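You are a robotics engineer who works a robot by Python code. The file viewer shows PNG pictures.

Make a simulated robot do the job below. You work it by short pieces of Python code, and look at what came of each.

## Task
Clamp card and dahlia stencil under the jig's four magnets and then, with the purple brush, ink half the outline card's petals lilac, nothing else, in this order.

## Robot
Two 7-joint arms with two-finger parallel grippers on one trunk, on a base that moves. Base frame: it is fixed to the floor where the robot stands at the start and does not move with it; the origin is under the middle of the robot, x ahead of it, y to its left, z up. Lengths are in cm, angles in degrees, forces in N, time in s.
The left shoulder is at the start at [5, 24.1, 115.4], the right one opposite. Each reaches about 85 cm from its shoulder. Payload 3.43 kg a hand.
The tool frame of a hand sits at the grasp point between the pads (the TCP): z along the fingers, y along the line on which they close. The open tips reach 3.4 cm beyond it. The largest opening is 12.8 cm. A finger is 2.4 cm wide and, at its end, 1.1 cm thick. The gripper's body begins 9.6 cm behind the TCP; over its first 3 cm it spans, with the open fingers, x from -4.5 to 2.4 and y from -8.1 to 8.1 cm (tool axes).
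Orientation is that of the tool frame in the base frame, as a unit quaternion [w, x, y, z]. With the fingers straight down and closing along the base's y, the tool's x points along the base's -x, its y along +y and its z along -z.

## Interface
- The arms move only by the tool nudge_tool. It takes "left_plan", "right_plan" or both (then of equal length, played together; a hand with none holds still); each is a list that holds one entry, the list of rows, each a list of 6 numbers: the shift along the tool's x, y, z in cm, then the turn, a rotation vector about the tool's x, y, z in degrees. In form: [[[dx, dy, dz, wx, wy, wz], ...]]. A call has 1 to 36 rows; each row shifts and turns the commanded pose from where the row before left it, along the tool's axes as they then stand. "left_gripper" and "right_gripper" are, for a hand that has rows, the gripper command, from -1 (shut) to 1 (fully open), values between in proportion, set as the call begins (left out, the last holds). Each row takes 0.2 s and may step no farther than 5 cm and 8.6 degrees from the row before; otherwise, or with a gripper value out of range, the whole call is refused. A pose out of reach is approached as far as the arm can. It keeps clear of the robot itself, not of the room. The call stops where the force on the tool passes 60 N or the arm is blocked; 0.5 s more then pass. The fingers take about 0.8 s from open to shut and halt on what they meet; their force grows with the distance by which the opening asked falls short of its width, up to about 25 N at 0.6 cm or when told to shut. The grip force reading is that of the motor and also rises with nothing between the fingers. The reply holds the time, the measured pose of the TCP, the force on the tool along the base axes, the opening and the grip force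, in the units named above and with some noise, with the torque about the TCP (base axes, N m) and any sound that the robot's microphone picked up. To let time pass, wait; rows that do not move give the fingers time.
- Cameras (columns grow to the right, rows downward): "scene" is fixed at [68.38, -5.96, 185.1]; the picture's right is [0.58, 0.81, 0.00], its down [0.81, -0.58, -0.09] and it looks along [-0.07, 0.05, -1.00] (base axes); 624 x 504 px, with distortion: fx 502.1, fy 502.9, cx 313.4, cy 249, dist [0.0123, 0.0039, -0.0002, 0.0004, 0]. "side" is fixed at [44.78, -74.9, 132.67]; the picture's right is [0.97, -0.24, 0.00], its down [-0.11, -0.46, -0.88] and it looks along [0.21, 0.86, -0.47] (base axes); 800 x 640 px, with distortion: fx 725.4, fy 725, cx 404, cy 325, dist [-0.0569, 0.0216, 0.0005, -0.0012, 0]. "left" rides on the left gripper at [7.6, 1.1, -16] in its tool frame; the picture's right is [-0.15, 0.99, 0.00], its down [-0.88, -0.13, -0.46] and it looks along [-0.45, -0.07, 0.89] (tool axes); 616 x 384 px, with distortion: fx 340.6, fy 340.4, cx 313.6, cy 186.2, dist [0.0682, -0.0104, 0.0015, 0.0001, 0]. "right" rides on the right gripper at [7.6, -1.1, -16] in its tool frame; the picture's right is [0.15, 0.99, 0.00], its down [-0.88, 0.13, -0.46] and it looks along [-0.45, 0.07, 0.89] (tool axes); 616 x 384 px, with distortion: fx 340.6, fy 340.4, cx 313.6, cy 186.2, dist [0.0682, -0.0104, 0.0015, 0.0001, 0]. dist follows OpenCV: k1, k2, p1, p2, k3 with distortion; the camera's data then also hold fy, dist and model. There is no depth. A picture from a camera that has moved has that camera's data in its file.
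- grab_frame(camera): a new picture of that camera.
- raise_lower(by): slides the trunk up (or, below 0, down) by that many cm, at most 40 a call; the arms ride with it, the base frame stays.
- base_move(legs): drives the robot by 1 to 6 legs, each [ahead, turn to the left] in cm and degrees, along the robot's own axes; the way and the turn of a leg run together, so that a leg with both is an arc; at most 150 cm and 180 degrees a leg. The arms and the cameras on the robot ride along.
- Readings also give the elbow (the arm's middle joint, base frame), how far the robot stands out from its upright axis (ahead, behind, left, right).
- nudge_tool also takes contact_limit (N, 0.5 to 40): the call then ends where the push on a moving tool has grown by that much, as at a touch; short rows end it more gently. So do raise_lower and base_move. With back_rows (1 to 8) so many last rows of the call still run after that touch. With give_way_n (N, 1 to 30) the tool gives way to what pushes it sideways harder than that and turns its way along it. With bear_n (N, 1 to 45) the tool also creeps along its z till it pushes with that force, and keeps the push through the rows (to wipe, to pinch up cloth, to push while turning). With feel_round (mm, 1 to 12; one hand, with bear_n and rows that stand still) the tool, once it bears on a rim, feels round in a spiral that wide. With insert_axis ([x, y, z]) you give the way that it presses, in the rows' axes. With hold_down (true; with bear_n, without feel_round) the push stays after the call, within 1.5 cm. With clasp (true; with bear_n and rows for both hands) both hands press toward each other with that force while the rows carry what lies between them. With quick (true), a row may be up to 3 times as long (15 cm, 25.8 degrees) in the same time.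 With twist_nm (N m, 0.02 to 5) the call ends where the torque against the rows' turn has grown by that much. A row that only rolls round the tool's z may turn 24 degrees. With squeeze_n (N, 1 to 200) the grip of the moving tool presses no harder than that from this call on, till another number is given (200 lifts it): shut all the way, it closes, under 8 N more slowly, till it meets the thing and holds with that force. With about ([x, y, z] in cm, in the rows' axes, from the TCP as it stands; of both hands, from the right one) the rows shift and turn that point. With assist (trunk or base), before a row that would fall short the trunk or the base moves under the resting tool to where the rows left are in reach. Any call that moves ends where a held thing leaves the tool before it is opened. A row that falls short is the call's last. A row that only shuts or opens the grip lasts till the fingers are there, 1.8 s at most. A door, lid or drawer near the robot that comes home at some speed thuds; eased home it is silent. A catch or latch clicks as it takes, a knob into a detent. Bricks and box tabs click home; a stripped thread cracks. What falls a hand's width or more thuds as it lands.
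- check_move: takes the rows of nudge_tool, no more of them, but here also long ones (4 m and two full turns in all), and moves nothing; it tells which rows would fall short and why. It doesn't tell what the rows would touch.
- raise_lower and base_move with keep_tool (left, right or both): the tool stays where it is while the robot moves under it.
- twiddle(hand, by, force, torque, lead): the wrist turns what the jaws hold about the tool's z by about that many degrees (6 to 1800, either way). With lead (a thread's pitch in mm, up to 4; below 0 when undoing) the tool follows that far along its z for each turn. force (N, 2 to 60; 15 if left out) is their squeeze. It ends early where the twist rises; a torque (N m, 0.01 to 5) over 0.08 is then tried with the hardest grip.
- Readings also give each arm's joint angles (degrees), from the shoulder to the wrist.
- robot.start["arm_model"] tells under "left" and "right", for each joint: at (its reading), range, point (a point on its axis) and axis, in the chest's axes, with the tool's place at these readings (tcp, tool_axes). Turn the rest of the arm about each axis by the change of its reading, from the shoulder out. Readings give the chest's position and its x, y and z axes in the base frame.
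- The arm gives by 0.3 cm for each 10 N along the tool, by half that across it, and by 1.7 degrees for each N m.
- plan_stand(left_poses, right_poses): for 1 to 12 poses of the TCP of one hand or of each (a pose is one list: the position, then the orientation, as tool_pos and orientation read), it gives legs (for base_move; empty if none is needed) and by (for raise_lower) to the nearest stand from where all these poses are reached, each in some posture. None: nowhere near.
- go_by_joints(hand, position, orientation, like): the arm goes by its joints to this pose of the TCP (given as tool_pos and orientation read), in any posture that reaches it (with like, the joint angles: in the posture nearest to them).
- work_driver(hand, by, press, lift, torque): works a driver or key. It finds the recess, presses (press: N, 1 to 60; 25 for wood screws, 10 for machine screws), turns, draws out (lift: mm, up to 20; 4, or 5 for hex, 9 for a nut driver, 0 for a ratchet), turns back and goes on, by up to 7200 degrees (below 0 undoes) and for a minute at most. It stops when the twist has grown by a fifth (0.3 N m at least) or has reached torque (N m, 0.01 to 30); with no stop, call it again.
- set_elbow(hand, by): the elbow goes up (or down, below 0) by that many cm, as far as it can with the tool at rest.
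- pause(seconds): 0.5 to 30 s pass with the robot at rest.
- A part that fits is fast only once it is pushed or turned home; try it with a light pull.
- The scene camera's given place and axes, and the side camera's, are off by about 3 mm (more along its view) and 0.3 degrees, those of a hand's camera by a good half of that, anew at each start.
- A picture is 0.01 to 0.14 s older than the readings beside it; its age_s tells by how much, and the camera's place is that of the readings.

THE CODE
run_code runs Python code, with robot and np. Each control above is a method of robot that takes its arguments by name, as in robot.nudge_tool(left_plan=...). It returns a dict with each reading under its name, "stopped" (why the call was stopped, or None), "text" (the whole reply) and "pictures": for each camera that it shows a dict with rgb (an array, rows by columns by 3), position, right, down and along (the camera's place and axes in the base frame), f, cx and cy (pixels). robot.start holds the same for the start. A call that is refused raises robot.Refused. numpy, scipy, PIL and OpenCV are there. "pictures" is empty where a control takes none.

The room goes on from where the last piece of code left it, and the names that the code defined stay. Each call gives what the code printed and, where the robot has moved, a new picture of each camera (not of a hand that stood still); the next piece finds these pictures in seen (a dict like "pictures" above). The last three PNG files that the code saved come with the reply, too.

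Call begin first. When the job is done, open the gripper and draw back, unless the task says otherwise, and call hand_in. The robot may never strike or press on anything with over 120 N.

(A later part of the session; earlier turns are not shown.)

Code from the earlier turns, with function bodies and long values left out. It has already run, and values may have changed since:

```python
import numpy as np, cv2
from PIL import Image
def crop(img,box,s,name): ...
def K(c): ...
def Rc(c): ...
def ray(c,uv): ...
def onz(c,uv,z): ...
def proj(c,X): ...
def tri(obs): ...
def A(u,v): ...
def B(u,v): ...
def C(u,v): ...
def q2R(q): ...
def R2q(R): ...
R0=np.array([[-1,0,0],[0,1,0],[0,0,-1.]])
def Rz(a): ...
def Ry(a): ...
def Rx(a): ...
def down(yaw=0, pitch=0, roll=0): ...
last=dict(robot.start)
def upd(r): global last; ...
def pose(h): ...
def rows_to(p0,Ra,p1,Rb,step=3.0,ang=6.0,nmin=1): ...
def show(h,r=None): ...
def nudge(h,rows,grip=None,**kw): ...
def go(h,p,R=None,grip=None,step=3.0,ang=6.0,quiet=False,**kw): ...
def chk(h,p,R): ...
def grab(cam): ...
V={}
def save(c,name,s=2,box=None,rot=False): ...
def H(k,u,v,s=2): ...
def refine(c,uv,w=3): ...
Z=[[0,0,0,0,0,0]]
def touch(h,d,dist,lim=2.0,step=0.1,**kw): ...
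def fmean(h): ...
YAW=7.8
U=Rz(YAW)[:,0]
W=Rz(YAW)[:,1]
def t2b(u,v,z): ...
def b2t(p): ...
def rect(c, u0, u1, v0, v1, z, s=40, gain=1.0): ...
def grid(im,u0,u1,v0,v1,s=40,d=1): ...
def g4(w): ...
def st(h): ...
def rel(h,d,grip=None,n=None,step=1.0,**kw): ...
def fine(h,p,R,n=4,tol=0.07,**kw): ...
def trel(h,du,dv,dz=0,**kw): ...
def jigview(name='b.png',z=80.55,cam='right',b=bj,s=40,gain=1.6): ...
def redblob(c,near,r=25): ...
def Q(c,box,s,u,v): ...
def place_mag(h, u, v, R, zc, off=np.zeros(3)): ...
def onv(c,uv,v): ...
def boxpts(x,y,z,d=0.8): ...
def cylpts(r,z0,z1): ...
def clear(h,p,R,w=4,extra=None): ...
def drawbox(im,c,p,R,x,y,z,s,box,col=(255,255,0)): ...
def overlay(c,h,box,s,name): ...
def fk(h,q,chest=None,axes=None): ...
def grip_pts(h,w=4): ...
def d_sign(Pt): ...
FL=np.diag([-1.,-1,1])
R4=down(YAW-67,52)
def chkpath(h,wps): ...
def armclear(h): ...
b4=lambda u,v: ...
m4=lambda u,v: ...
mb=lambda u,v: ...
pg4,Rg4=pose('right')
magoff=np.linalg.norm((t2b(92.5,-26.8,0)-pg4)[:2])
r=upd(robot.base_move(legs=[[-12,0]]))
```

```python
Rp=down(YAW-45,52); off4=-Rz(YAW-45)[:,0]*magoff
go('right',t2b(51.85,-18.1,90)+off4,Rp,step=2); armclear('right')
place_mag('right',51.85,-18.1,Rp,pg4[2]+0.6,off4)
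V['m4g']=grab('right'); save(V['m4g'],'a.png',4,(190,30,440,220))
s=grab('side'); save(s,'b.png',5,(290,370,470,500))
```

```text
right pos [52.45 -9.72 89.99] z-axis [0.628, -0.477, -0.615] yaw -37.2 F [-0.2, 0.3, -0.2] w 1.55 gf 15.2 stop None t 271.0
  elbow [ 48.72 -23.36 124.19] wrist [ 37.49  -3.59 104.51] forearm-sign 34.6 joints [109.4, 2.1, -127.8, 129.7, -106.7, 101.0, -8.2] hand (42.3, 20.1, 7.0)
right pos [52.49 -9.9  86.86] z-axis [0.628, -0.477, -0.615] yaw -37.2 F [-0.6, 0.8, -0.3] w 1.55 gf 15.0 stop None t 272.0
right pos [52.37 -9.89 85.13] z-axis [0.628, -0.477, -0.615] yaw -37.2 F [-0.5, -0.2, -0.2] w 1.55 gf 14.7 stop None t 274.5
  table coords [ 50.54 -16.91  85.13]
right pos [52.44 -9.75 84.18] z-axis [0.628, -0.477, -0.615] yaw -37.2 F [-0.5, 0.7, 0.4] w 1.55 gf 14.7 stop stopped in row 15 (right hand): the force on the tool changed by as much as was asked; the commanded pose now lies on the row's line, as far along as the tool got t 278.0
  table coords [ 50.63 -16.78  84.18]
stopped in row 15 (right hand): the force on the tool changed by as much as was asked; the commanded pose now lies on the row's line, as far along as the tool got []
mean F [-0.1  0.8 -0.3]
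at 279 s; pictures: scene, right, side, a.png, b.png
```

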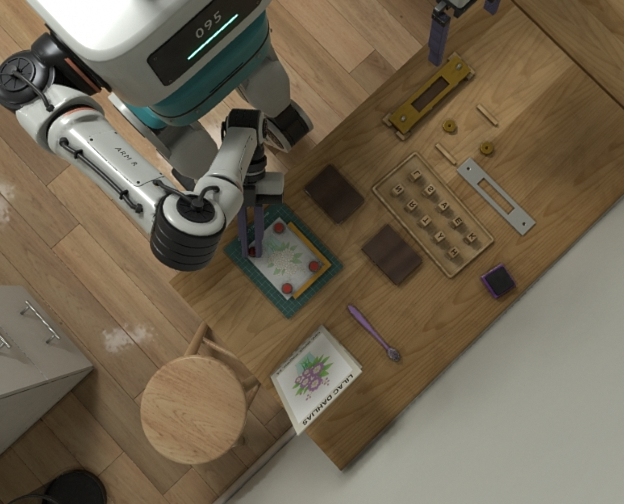

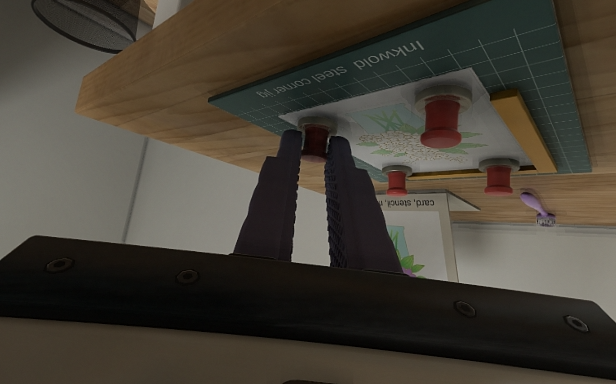

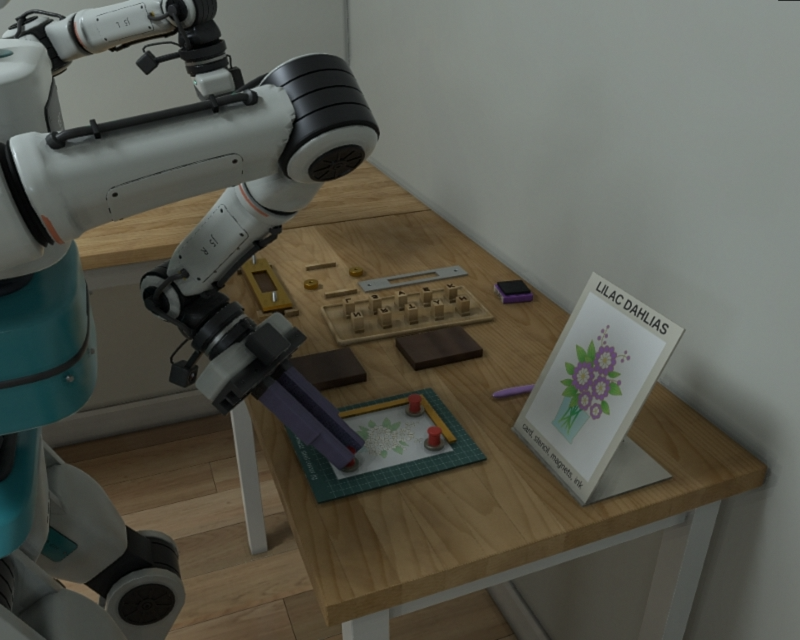

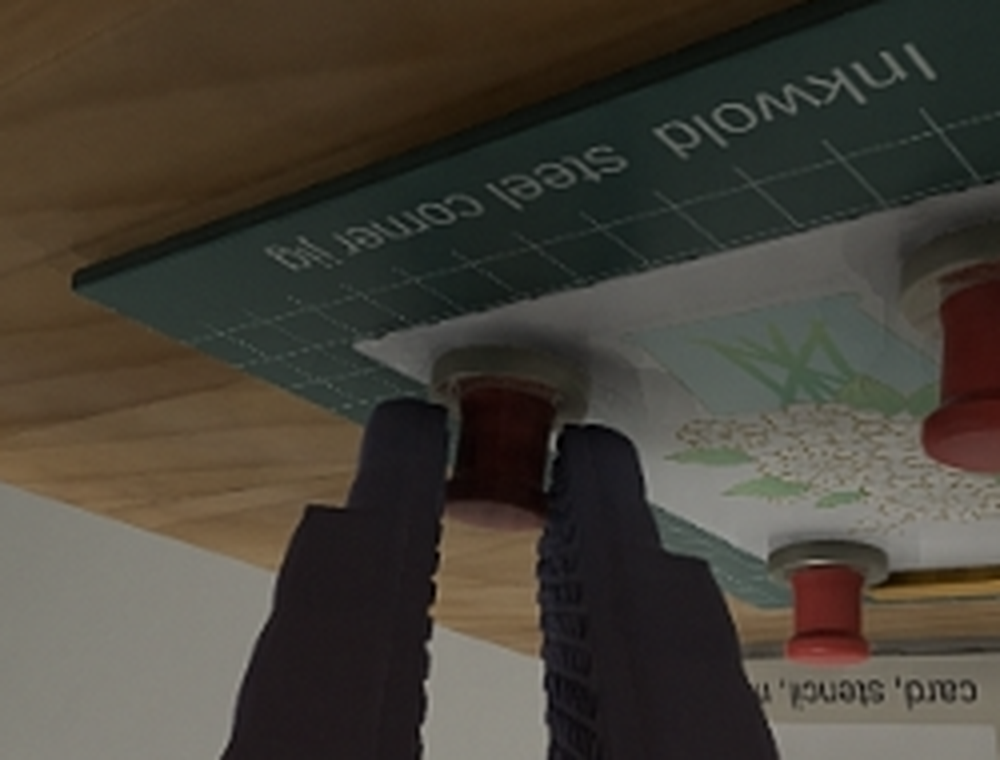

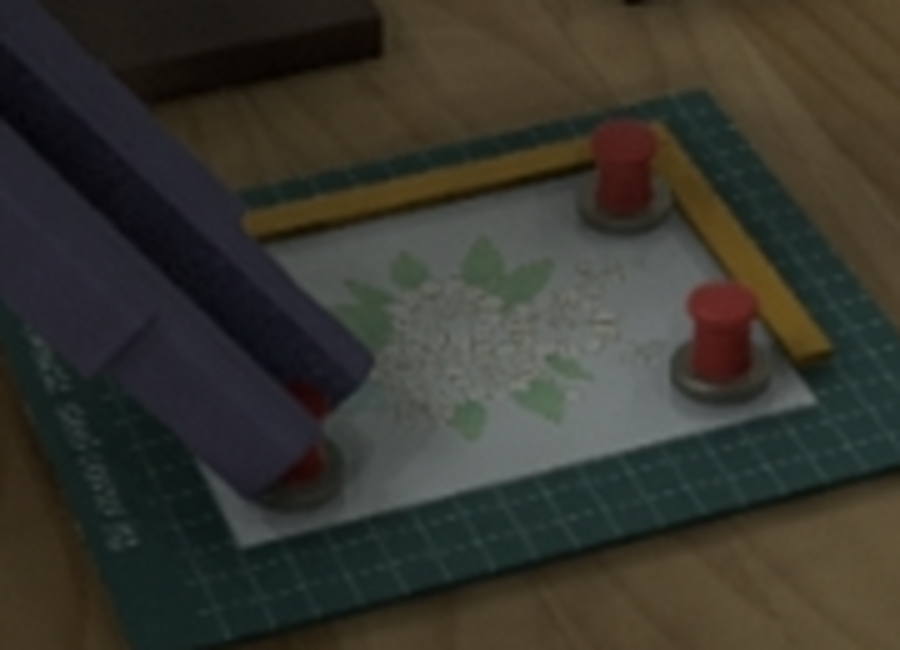

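```python
r=nudge('right',Z*4,grip=g4(3.2)); show('right')
rel('right',[0,0,5.0],step=0.7)
go('right',t2b(57,-14.5,91),down(YAW-15,20),grip=1,step=2)
go('right',t2b(57.5,-14.5,87.5),down(YAW),step=2)
nudge('right',Z*2)
V['clamped']=jigview('a.png',80.6,b=(49,66,-21.5,-7.5),s=60)
c=jigview('b.png',80.6,b=(54,63,-19,-11),s=100)
print(last['right_joint angles'],last['left_joint angles'])
```

```text
right pos [52.46 -9.77 84.21] z-axis [0.624, -0.472, -0.622] yaw -37.2 F [-0.2, -0.7, 0.1] w 3.16 gf 0.0 stop None t 279.9
right pos [52.43 -9.87 89.41] z-axis [0.624, -0.472, -0.622] yaw -37.2 F [0.5, 0.1, -1.0] w 3.16 gf 0.1 stop None t 281.9
right pos [58.37 -6.47 90.95] z-axis [0.34, -0.047, -0.939] yaw -7.3 F [0.7, -1.2, 0.5] w 12.81 gf 0.1 stop None t 284.1
right pos [58.79 -6.62 87.45] z-axis [-0.004, -0.004, -1.0] yaw 8.3 F [0.5, 0.4, -0.6] w 12.81 gf 0.1 stop None t 285.5
[109.3, 32.4, -121.7, 106.2, -79.2, 65.9, -113.0] [125.4, 81.6, -106.6, 124.2, -82.4, 95.0, -137.8]
at 286 s; pictures: scene, right, side, a.png, b.png
```

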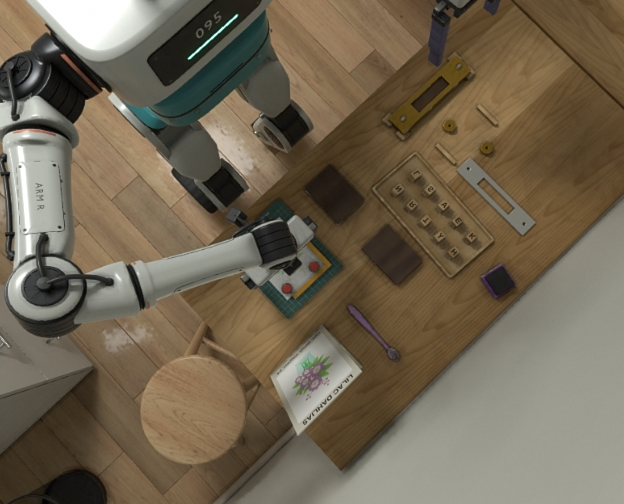

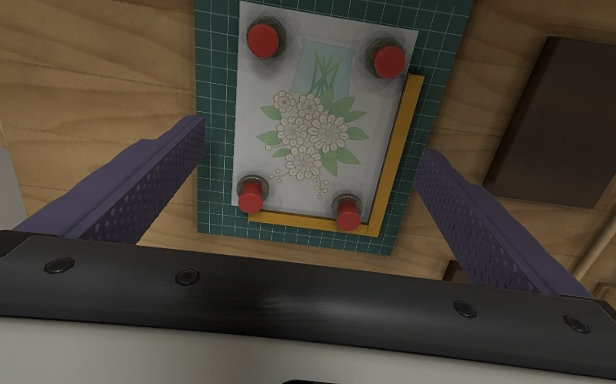

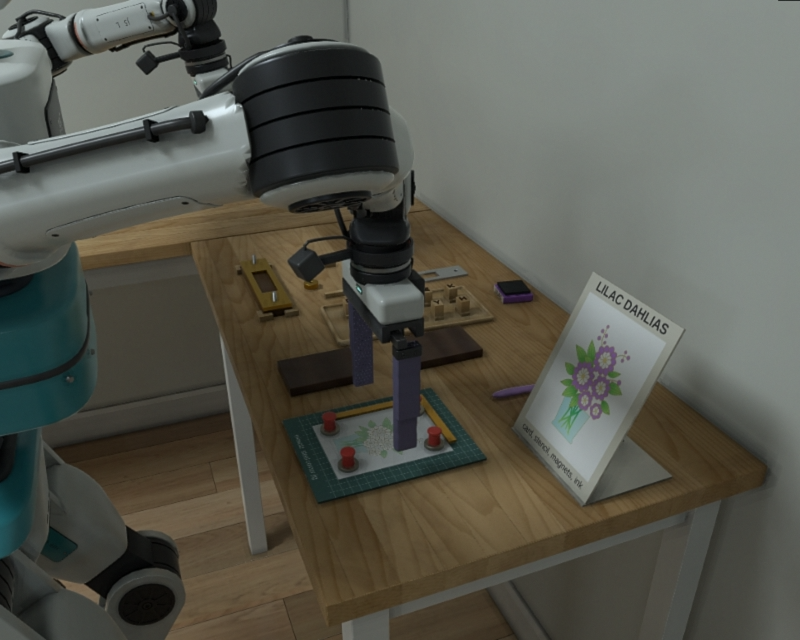

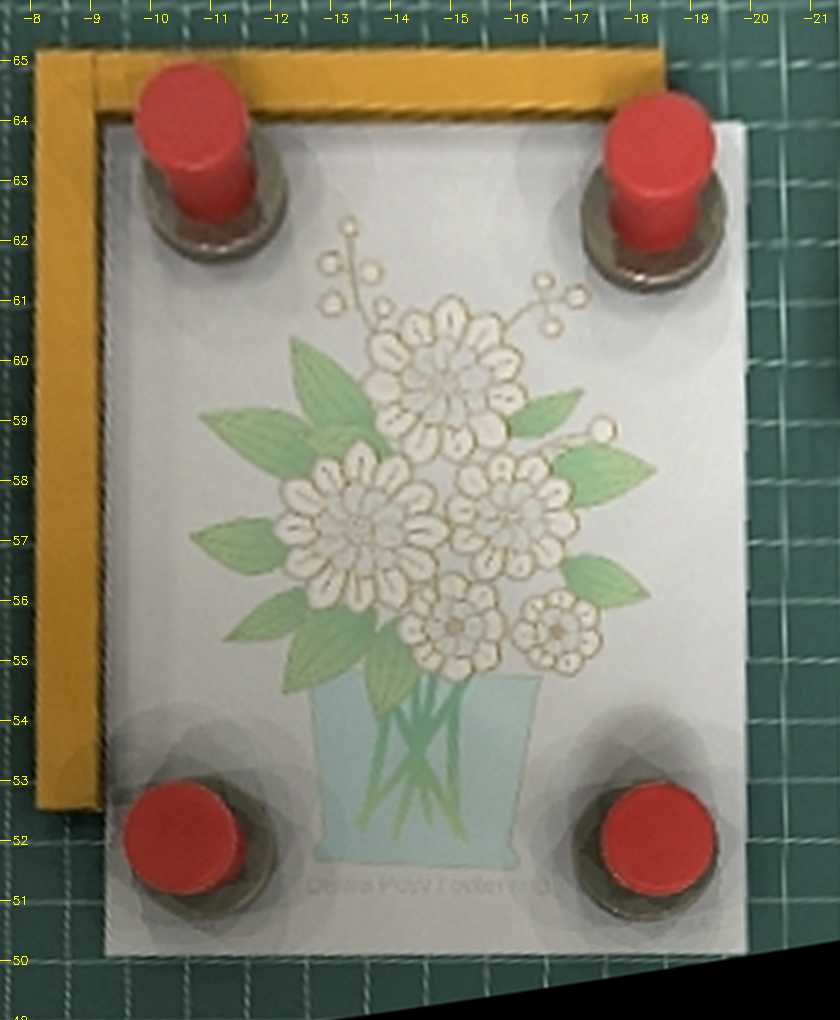

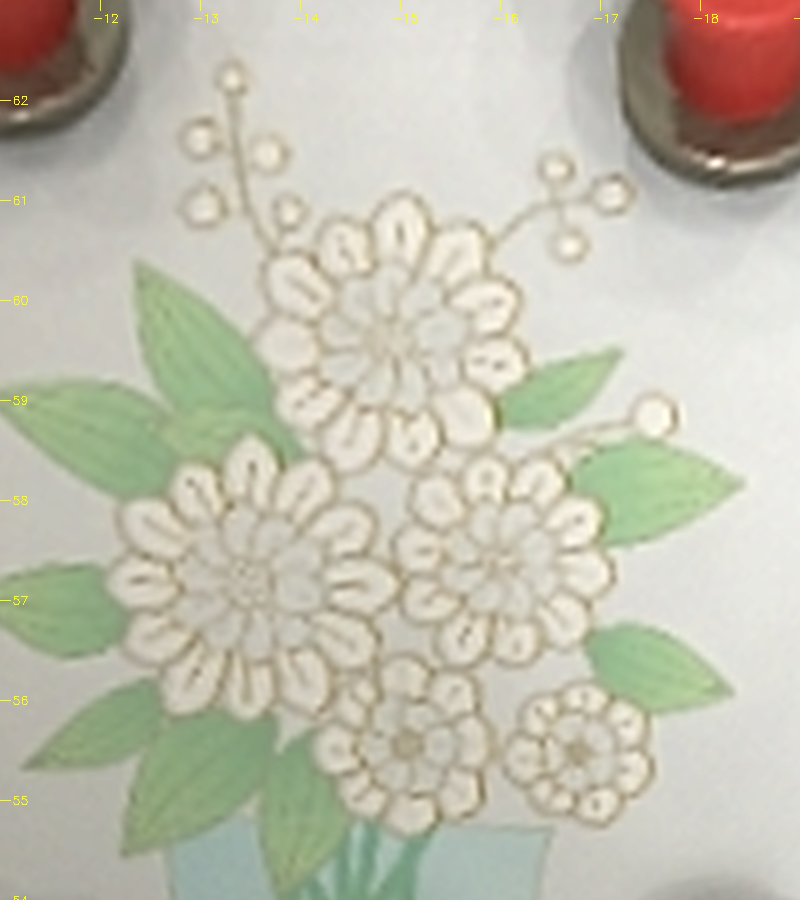

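```python
def rectv(c,u0,u1,z0,z1,v,s=60,gain=1.8):
    us=u0+(np.arange(int((u1-u0)*s))+.5)/s; zs=z1-(np.arange(int((z1-z0)*s))+.5)/s
    ZZ,UU=np.meshgrid(zs,us,indexing='ij')
    X=UU[...,None]*U+W*v+ZZ[...,None]*np.array([0,0,1.])
    p=proj(c,X.reshape(-1,3)).reshape(UU.shape+(2,)).astype(np.float32)
    im=np.clip(cv2.remap(c['rgb'],p[...,0],p[...,1],cv2.INTER_CUBIC)*gain,0,255).astype(np.uint8)
    for u in np.arange(np.ceil(u0),u1):
        x=int((u-u0)*s); cv2.line(im,(x,0),(x,10),(255,255,0),1); cv2.putText(im,'%d'%u,(x-8,22),0,0.4,(255,255,0),1)
    for z in np.arange(np.ceil(z0),z1):
        y=int((z1-z)*s); cv2.line(im,(0,y),(10,y),(255,255,0),1); cv2.putText(im,'%d'%z,(12,y+4),0,0.4,(255,255,0),1)
    return im
Image.fromarray(np.vstack([rectv(V[k],72,90,78.5,83,-11.35) for k in ('br3','br4','m4a')])).save('a.png')
b=(72,90,-14,-9)
Image.fromarray(np.hstack([grid(rect(V[k],*b,80.5,s=55,gain=1.6),*b,s=55) for k in ('br1','br2','st2')])).save('b.png')
save(V['m4g'],'c.png',10,(505,175,575,240))
```

```text
at 286 s; pictures: a.png, b.png, c.png
```

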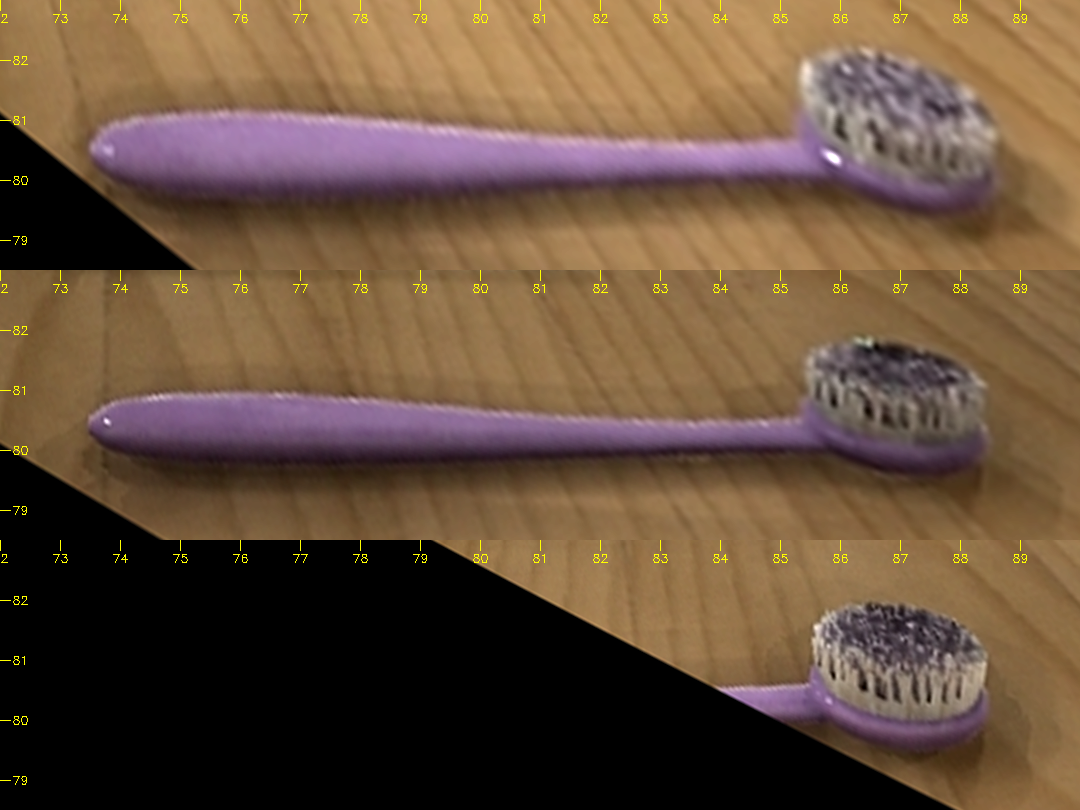

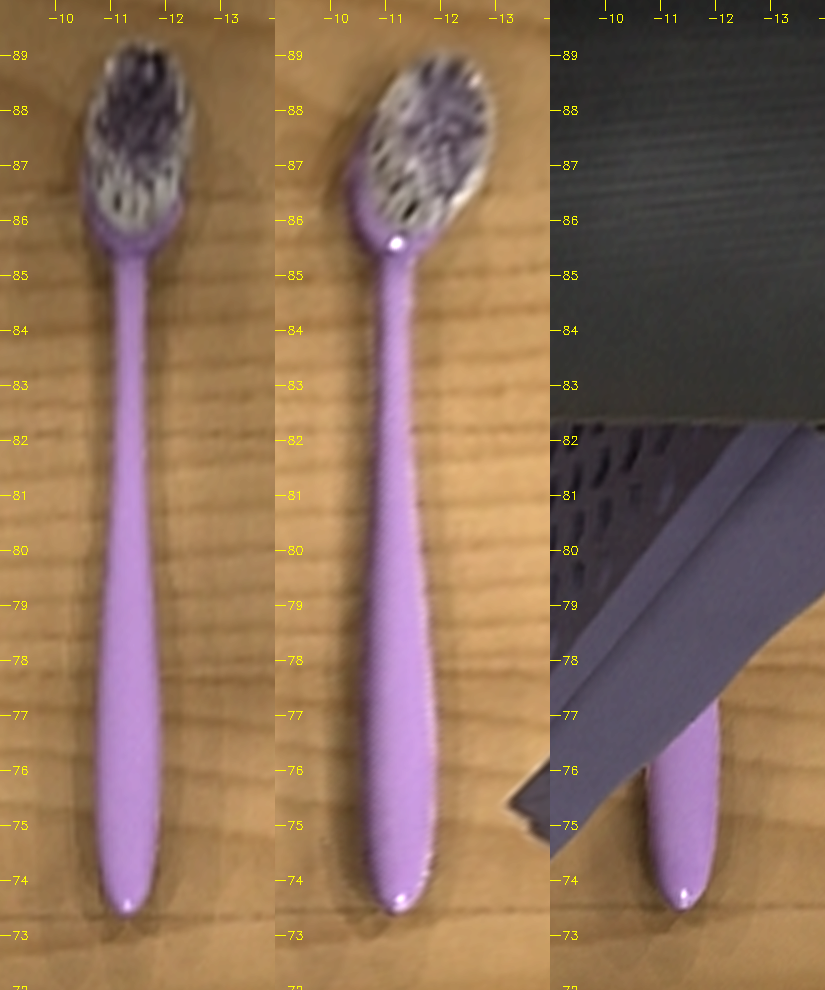

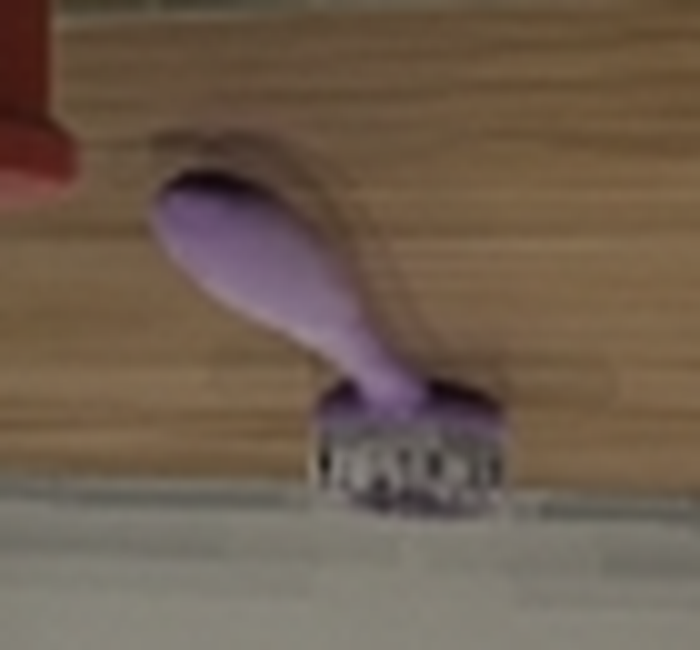

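```python
go('right',t2b(55,-16,97),down(YAW))
go('right',t2b(45,-32,100),down(YAW),grip=g4(4))
r=upd(robot.base_move(legs=[[11.5,0]]));print(r['stopped'],r['robot x, y, heading'],b2t(np.array(r['chest position'])))
show('right');show('left')
RT=Rz(YAW)
def tR(yaw=0,roll=0,pitch=0,flip=False,tilt=0):
    # brush heading yaw (table), roll about the brush axis, tool pitch toward the head, tilt: head down
    return RT@Rz(yaw)@Ry(tilt)@Rx(roll)@Ry(-pitch)@R0@(FL if flip else np.eye(3))
for pit in (25,30,35):
    Rk=tR(0,0,pit); 
    low=3.4*np.cos(np.radians(pit))+1.2*np.sin(np.radians(pit))
    lowu=3.4*np.sin(np.radians(pit))-1.2*np.cos(np.radians(pit))
    pk=t2b(81.3-lowu,-11.35,80.05+low)
    print(pit,b2t(pk),clear('left',pk,Rk,2.5),chkpath('left',[(t2b(66,0,95),Rk),(pk-Rk[:,2]*6,Rk),(pk,Rk),(t2b(72,-3,95),Rk),(t2b(72,2,104),tR(0,-90,pit))]))
print(chkpath('right',[(t2b(60,-30,103),tR(-90,0,0)),(t2b(60,-25,104),tR(0,0,15,True)),(t2b(67,-10,104),tR(0,90,15,True)),(t2b(67,-2,104),tR(0,90,15,True))]))
```

```text
right pos [56.8  -8.35 96.98] z-axis [0.002, 0.002, -1.0] yaw 7.7 F [0.3, 0.3, 0.2] w 12.81 gf 0.1 stop None t 287.3
right pos [ 48.79 -25.54 100.14] z-axis [0.002, -0.004, -1.0] yaw 7.7 F [-0.9, -0.1, -0.2] w 7.46 gf 0.1 stop None t 289.3
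None [25.0, 3.32, 8.1] [ 25.25   0.08 115.17]
right pos [ 59.96 -23.93  99.94] z-axis [-0.004, -0.002, -1.0] yaw 7.6 F [0.9, 0.0, 1.2] w 4.04 gf 0.0 stop None t 290.8
left pos [ 56.72  44.14 101.91] z-axis [0.174, 0.028, -0.984] yaw 7.7 F [0.1, -0.2, 0.2] w 12.83 gf 0.0 stop None t 290.8
25 [ 80.95 -11.35  83.64] (13.2, -0.3, 0.0) ('every row is in reach', 14)
30 [ 80.64 -11.35  83.59] (13.3, 0.6, 0.0) ('every row is in reach', 14)
35 [ 80.33 -11.35  83.52] (13.4, 1.5, 0.0) ('every row is in reach', 14)
('every row is in reach', 16)
at 291 s; pictures: scene, right, left, side
```

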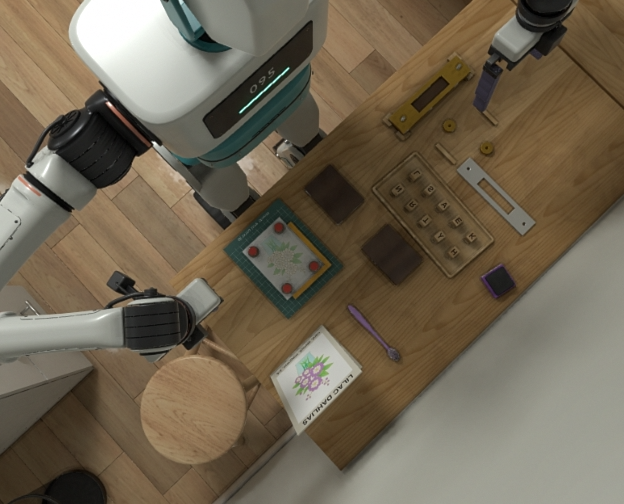

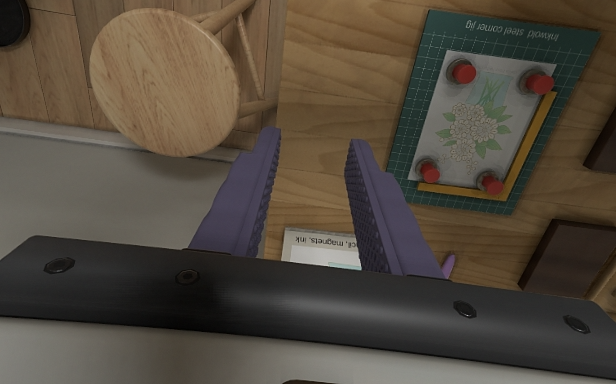

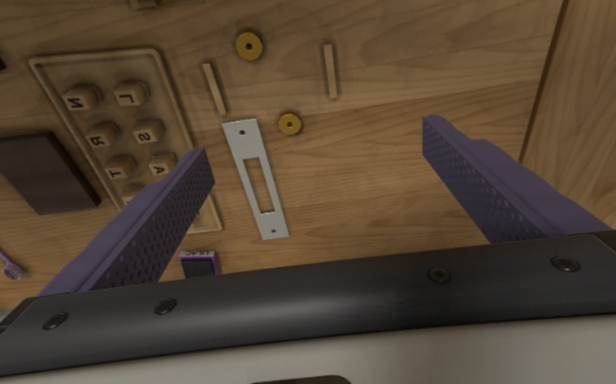

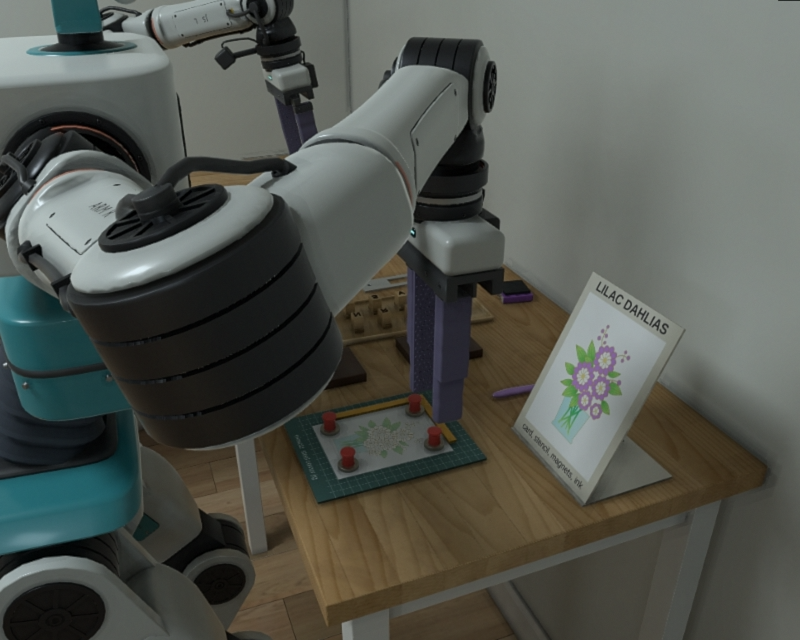

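```python
PK=37; Rk=tR(0,0,PK)
low=3.4*np.cos(np.radians(PK))+1.2*np.sin(np.radians(PK)); lowu=3.4*np.sin(np.radians(PK))-1.2*np.cos(np.radians(PK))
pk=t2b(81.2-lowu,-11.35,80.05+low); print(b2t(pk),clear('left',pk,Rk,2.5))
go('left',t2b(68,10,97),tR(0,0,25),grip=g4(2.6))
go('left',t2b(74,-10,90),Rk); armclear('left')
go('left',pk-Rk[:,2]*2+[0,0,1.0],Rk,step=1,contact_limit=4); armclear('left')
b=(72,90,-14,-9)
c=grab('left'); V['bp1']=c
Image.fromarray(grid(rect(c,*b,80.35,s=55,gain=1.6),*b,s=55)).save('a.png'); save(c,'b.png',3,(170,0,460,260))
```

```text
[ 80.11 -11.35  83.49] (13.6, 1.9, 0.0)
left pos [66.4  19.25 97.1 ] z-axis [0.417, 0.058, -0.907] yaw 8.0 F [-0.3, 0.6, -0.2] w 6.2 gf 0.1 stop None t 293.3
left pos [74.45  0.24 89.98] z-axis [0.594, 0.085, -0.8] yaw 7.9 F [0.9, 0.2, -1.2] w 2.62 gf 0.1 stop None t 295.5
  elbow [ 60.35  18.09 119.68] wrist [ 59.64  -9.94 108.87] forearm-sign 20.6 joints [99.8, -8.4, -110.6, 90.8, -117.9, 75.8, -72.5] hand (19.9, 5.2, 6.5)
left pos [79.57 -0.66 86.09] z-axis [0.596, 0.08, -0.799] yaw 7.7 F [0.6, -0.7, -0.4] w 2.62 gf 0.1 stop None t 298.7
  elbow [ 60.2   16.01 116.53] wrist [ 64.56 -11.42 104.95] forearm-sign 14.4 joints [93.8, -12.2, -114.0, 75.5, -119.5, 68.7, -79.8] hand (15.0, 3.0, 2.6)
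at 299 s; pictures: scene, left, side, a.png, b.png
```

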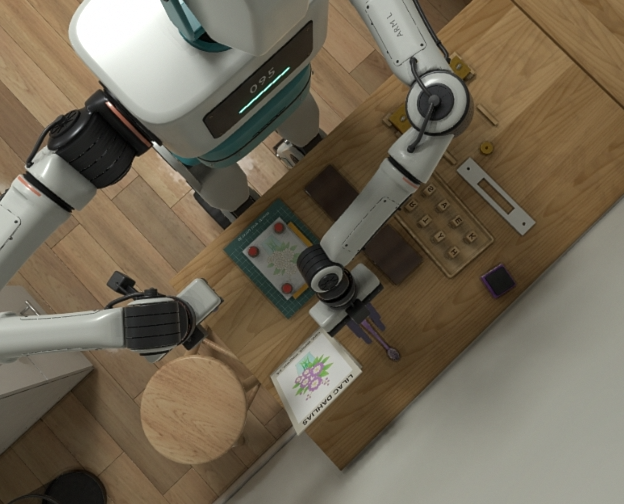

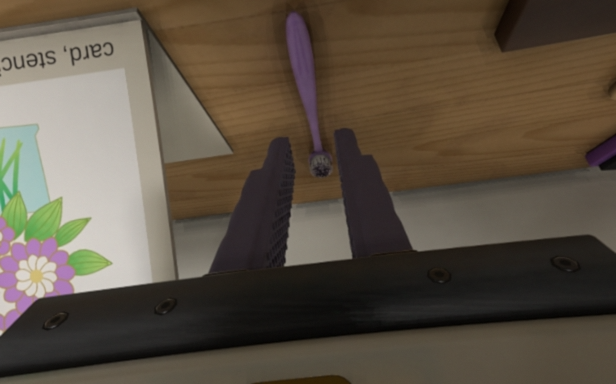

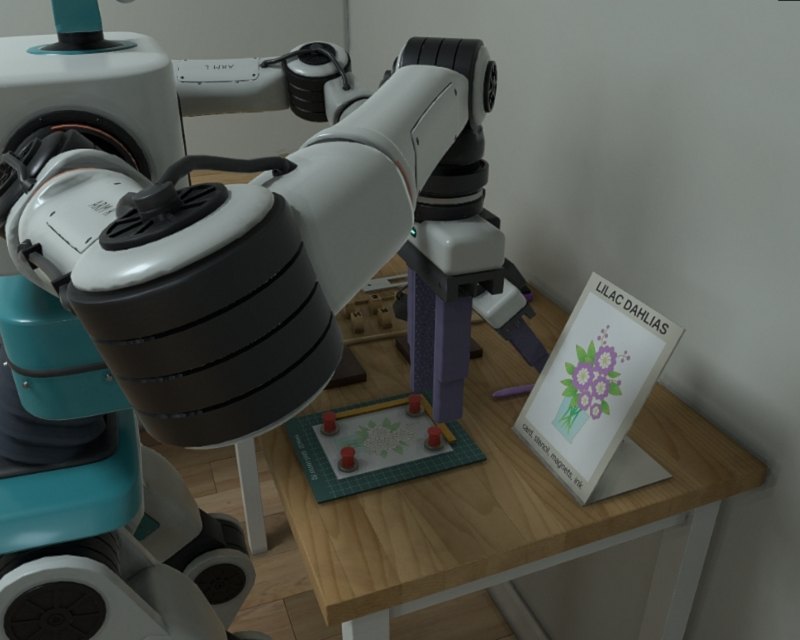

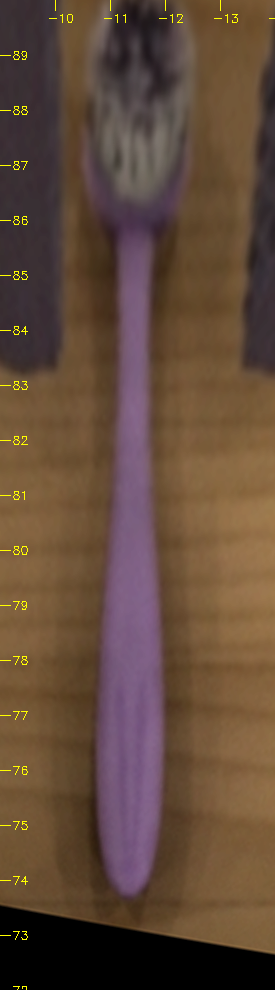

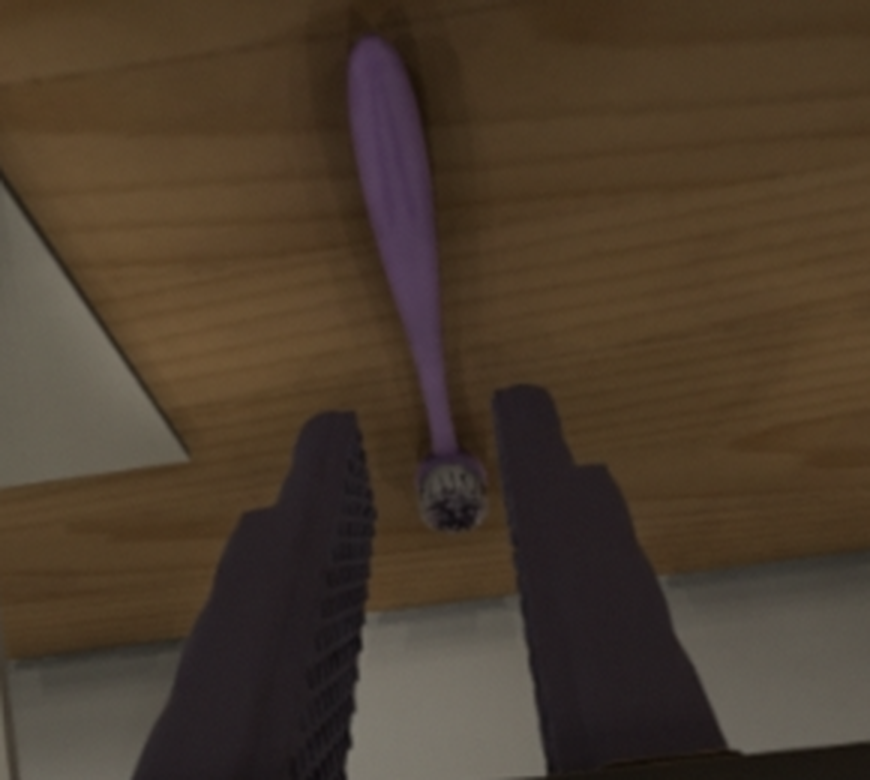

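```python
pk=t2b(81.2-lowu,-11.4,80.05+low)
go('left',pk+[0,0,0.9],Rk,step=0.5,contact_limit=4)
fine('left',pk+[0,0,0.6],Rk)
r=touch('left',[0,0,-1],1.0,lim=2.5,step=0.08); st('left'); print(fmean('left'))
V['bp2']=grab('left'); save(V['bp2'],'a.png',4,(200,0,430,200))
```

```text
left pos [80.92 -0.4  84.37] z-axis [0.596, 0.08, -0.799] yaw 7.7 F [-1.0, 0.7, 0.0] w 2.62 gf 0.0 stop None t 300.2
left pos [80.99 -0.35 84.17] z-axis [0.596, 0.08, -0.799] yaw 7.7 F [1.1, -0.2, 0.1] w 2.62 gf 0.1 stop None t 302.6
  table coords [ 80.19 -11.34  84.17]
left pos [80.81 -0.68 83.47] z-axis [0.597, 0.082, -0.798] yaw 7.8 F [-1.2, -0.4, 0.6] w 2.62 gf 0.0 stop stopped in row 12 (left hand): the force on the tool changed by as much as was asked; the commanded pose now lies on the row's line, as far along as the tool got t 305.5
  table coords [ 79.97 -11.64  83.47]
[ 0.3 -0.4 -0.8]
at 306 s; pictures: scene, left, side, a.png
```

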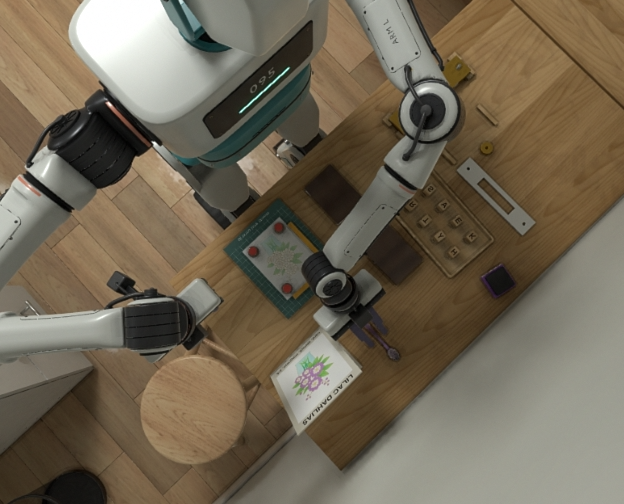

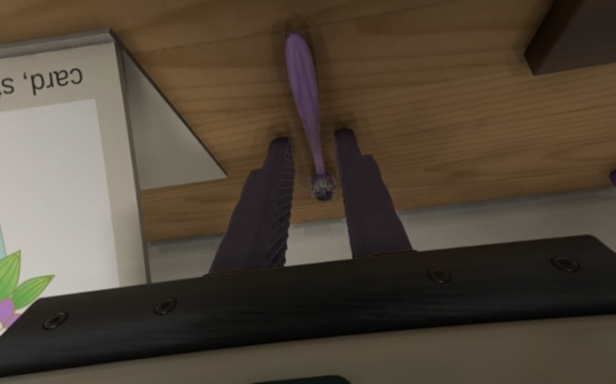

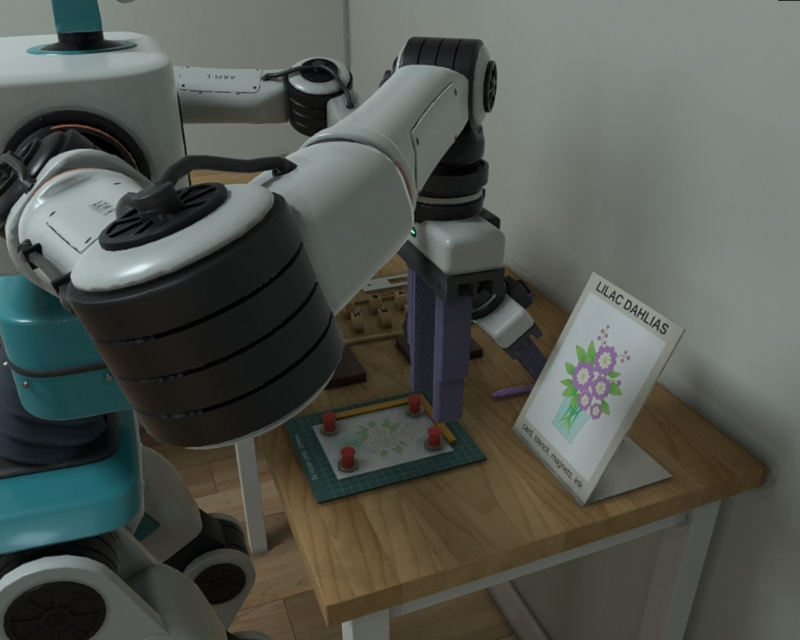

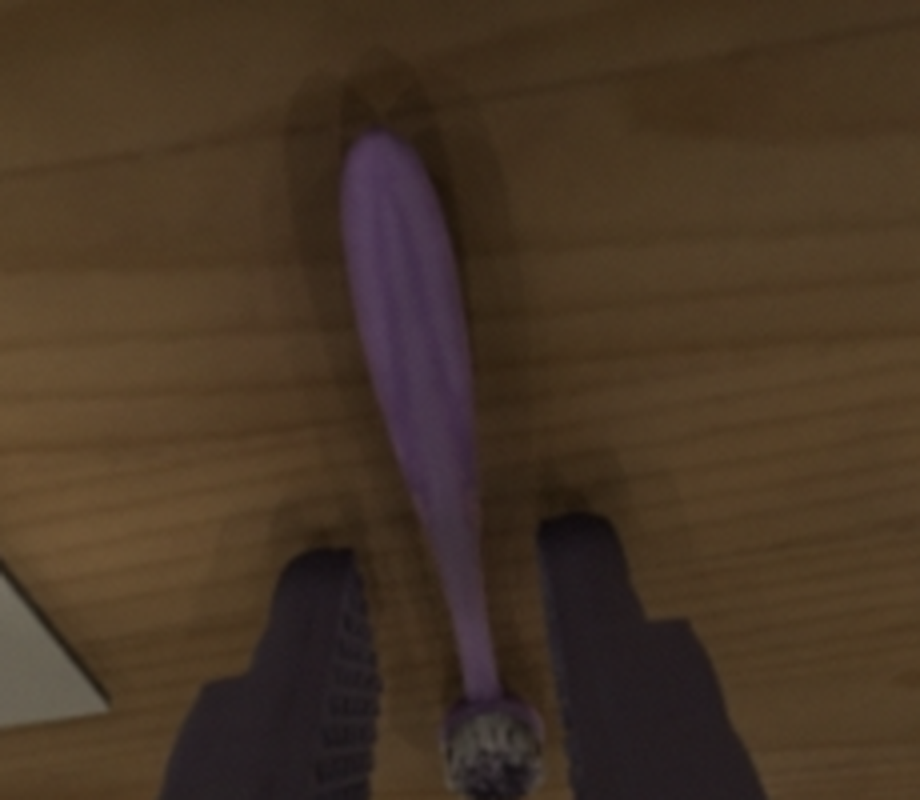

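```python
r=nudge('left',Z*5,grip=-1,squeeze_n=20); show('left')
r=nudge('left',Z*2); show('left')
pbk,Rbk=pose('left'); st('left')
V['bp3']=grab('left'); save(V['bp3'],'a.png',4,(200,0,430,220))
trel('left',-1.0,0,2.0,step=0.4)
V['bp4']=grab('left'); save(V['bp4'],'b.png',4,(200,0,430,220))
```

```text
left pos [80.82 -0.69 83.47] z-axis [0.597, 0.082, -0.798] yaw 7.8 F [-0.4, 0.8, 1.2] w 0.65 gf 22.5 stop None t 308.1
left pos [80.82 -0.69 83.47] z-axis [0.597, 0.082, -0.798] yaw 7.8 F [-0.2, -0.3, -0.7] w 0.65 gf 22.2 stop None t 308.6
  table coords [ 79.98 -11.65  83.47]
left pos [79.75 -0.54 85.59] z-axis [0.597, 0.082, -0.798] yaw 7.8 F [-0.2, -0.1, 0.8] w 0.65 gf 21.9 stop None t 310.3
  table coords [ 78.94 -11.36  85.59]
at 310 s; pictures: scene, left, side, a.png, b.png
```

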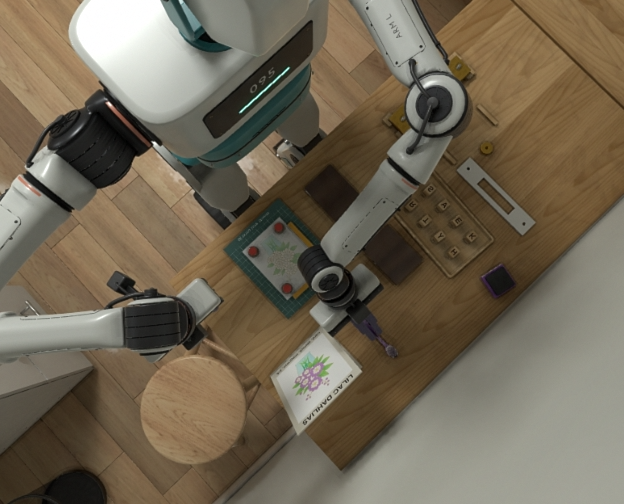

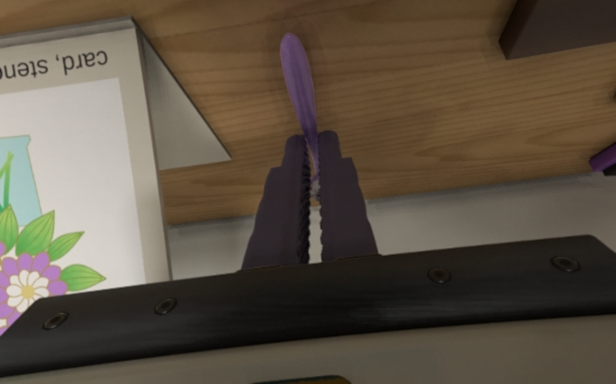

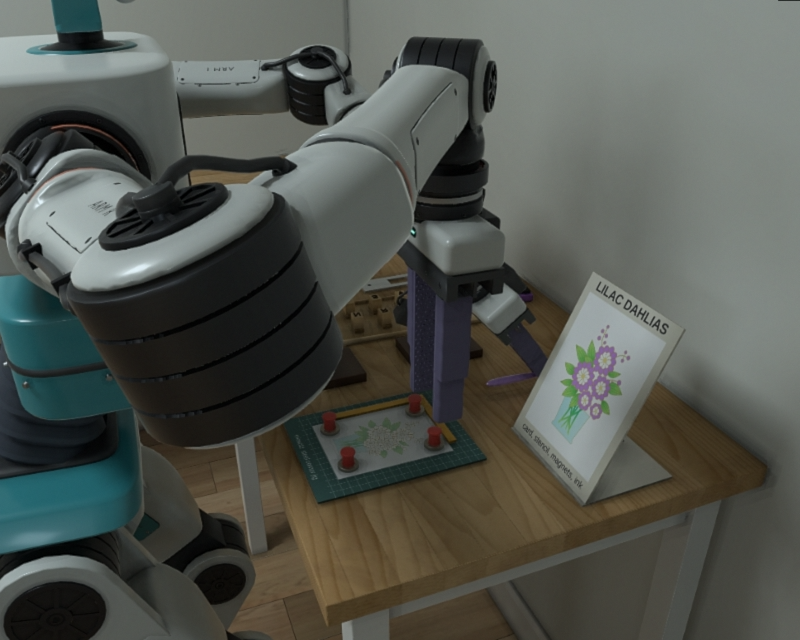

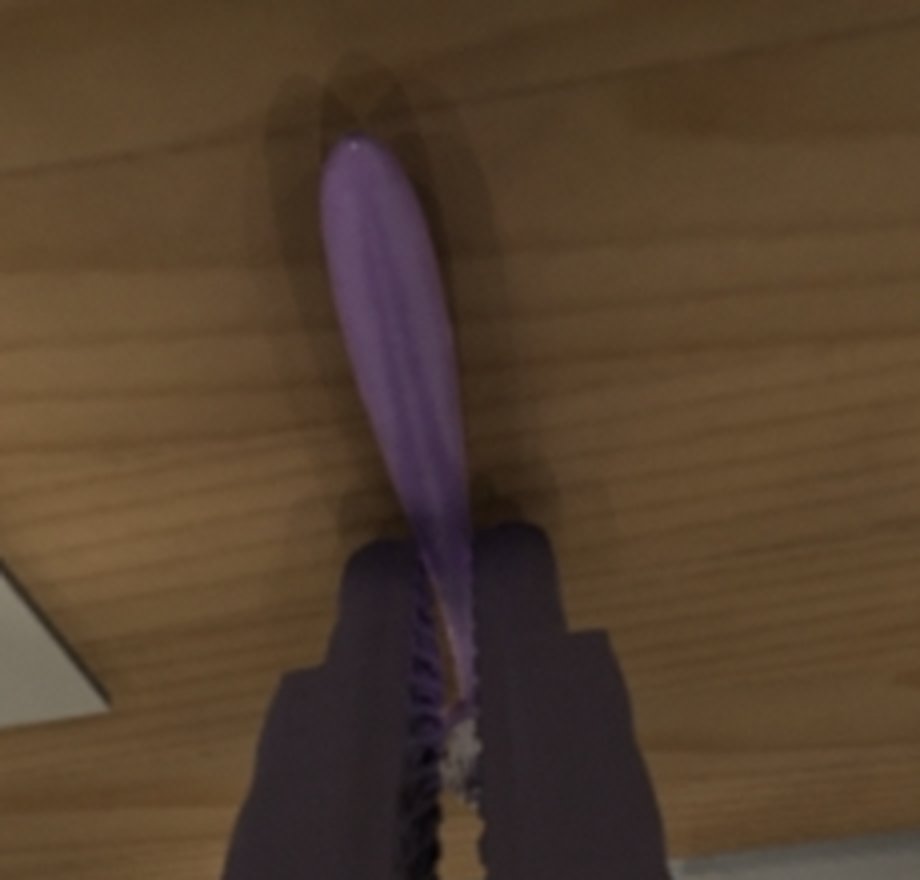

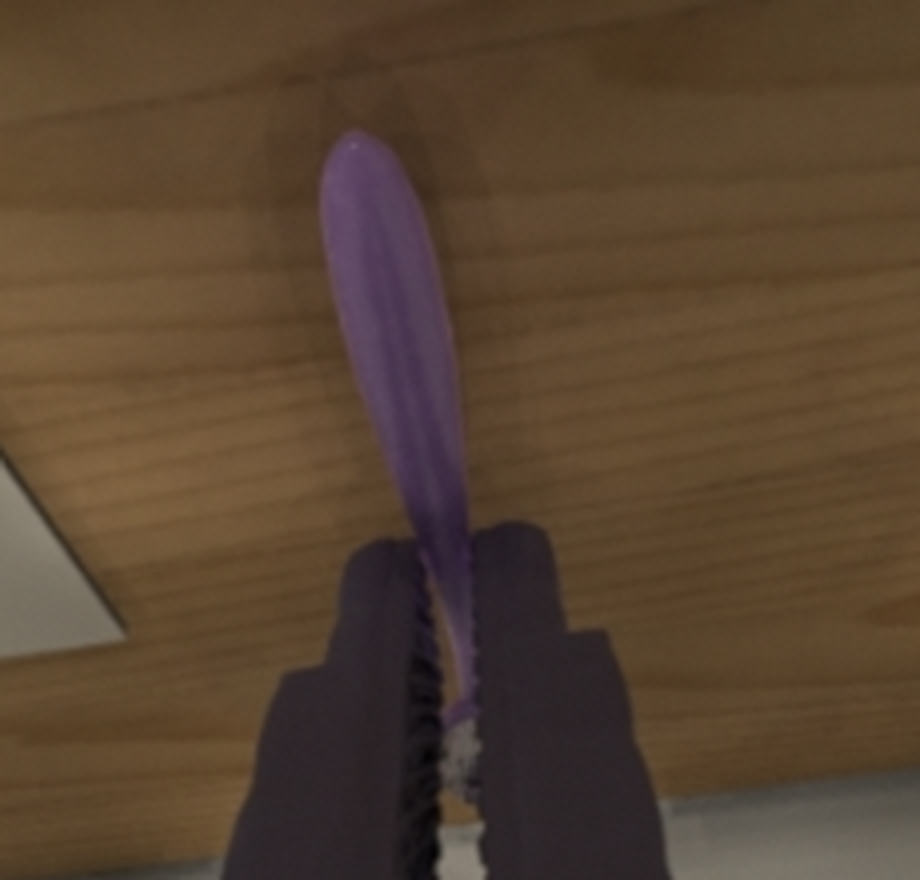

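```python
# brush frame: origin at handle end, x toward head, z toward bristles
Bo_L=Rbk.T@(t2b(73.55,b2t(pbk)[1],80.45)-pbk); BR_L=Rbk.T@RT@Ry(0.7)
def brushL():
    p,R=pose('left'); return p+R@Bo_L,R@BR_L
go('left',t2b(74,-8,90),Rk,step=1.5)
go('left',t2b(72,-1,97),Rk,step=2.5)
go('left',t2b(73,3,104),tR(0,-90,PK),step=2.5,ang=5); armclear('left')
o,RB=brushL(); print(b2t(o),RT.T@RB)
print(chkpath('right',[(t2b(58,-30,103),tR(-90,0,0)),(t2b(60,-27,104),tR(0,0,15,True)),(t2b(68,-12,104),tR(0,90,15,True)),(t2b(68,-2,104),tR(0,90,15,True))]))
```

```text
left pos [74.37  1.96 89.89] z-axis [0.597, 0.08, -0.798] yaw 7.7 F [0.3, 0.7, 0.4] w 0.65 gf 21.5 stop None t 311.8
left pos [71.76  8.84 96.82] z-axis [0.597, 0.082, -0.798] yaw 7.8 F [-0.5, -0.2, -0.3] w 0.65 gf 21.6 stop None t 313.9
left pos [ 71.59  12.98 104.09] z-axis [0.707, -0.707, 0.006] yaw -112.5 F [-0.2, 0.8, -0.4] w 0.65 gf 22.1 stop None t 318.3
  elbow [43.55 47.29 99.19] wrist [ 58.43  21.95 103.96] forearm-sign 41.2 joints [37.4, 51.4, -54.3, 127.5, -164.9, 14.4, -45.8] hand (21.0, 19.3, 17.5)
[ 66.27   0.11 104.07] [[ 1.    0.    0.01]
 [-0.01 -0.    1.  ]
 [ 0.   -1.   -0.  ]]
('every row is in reach', 17)
at 318 s; pictures: scene, left, side
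```

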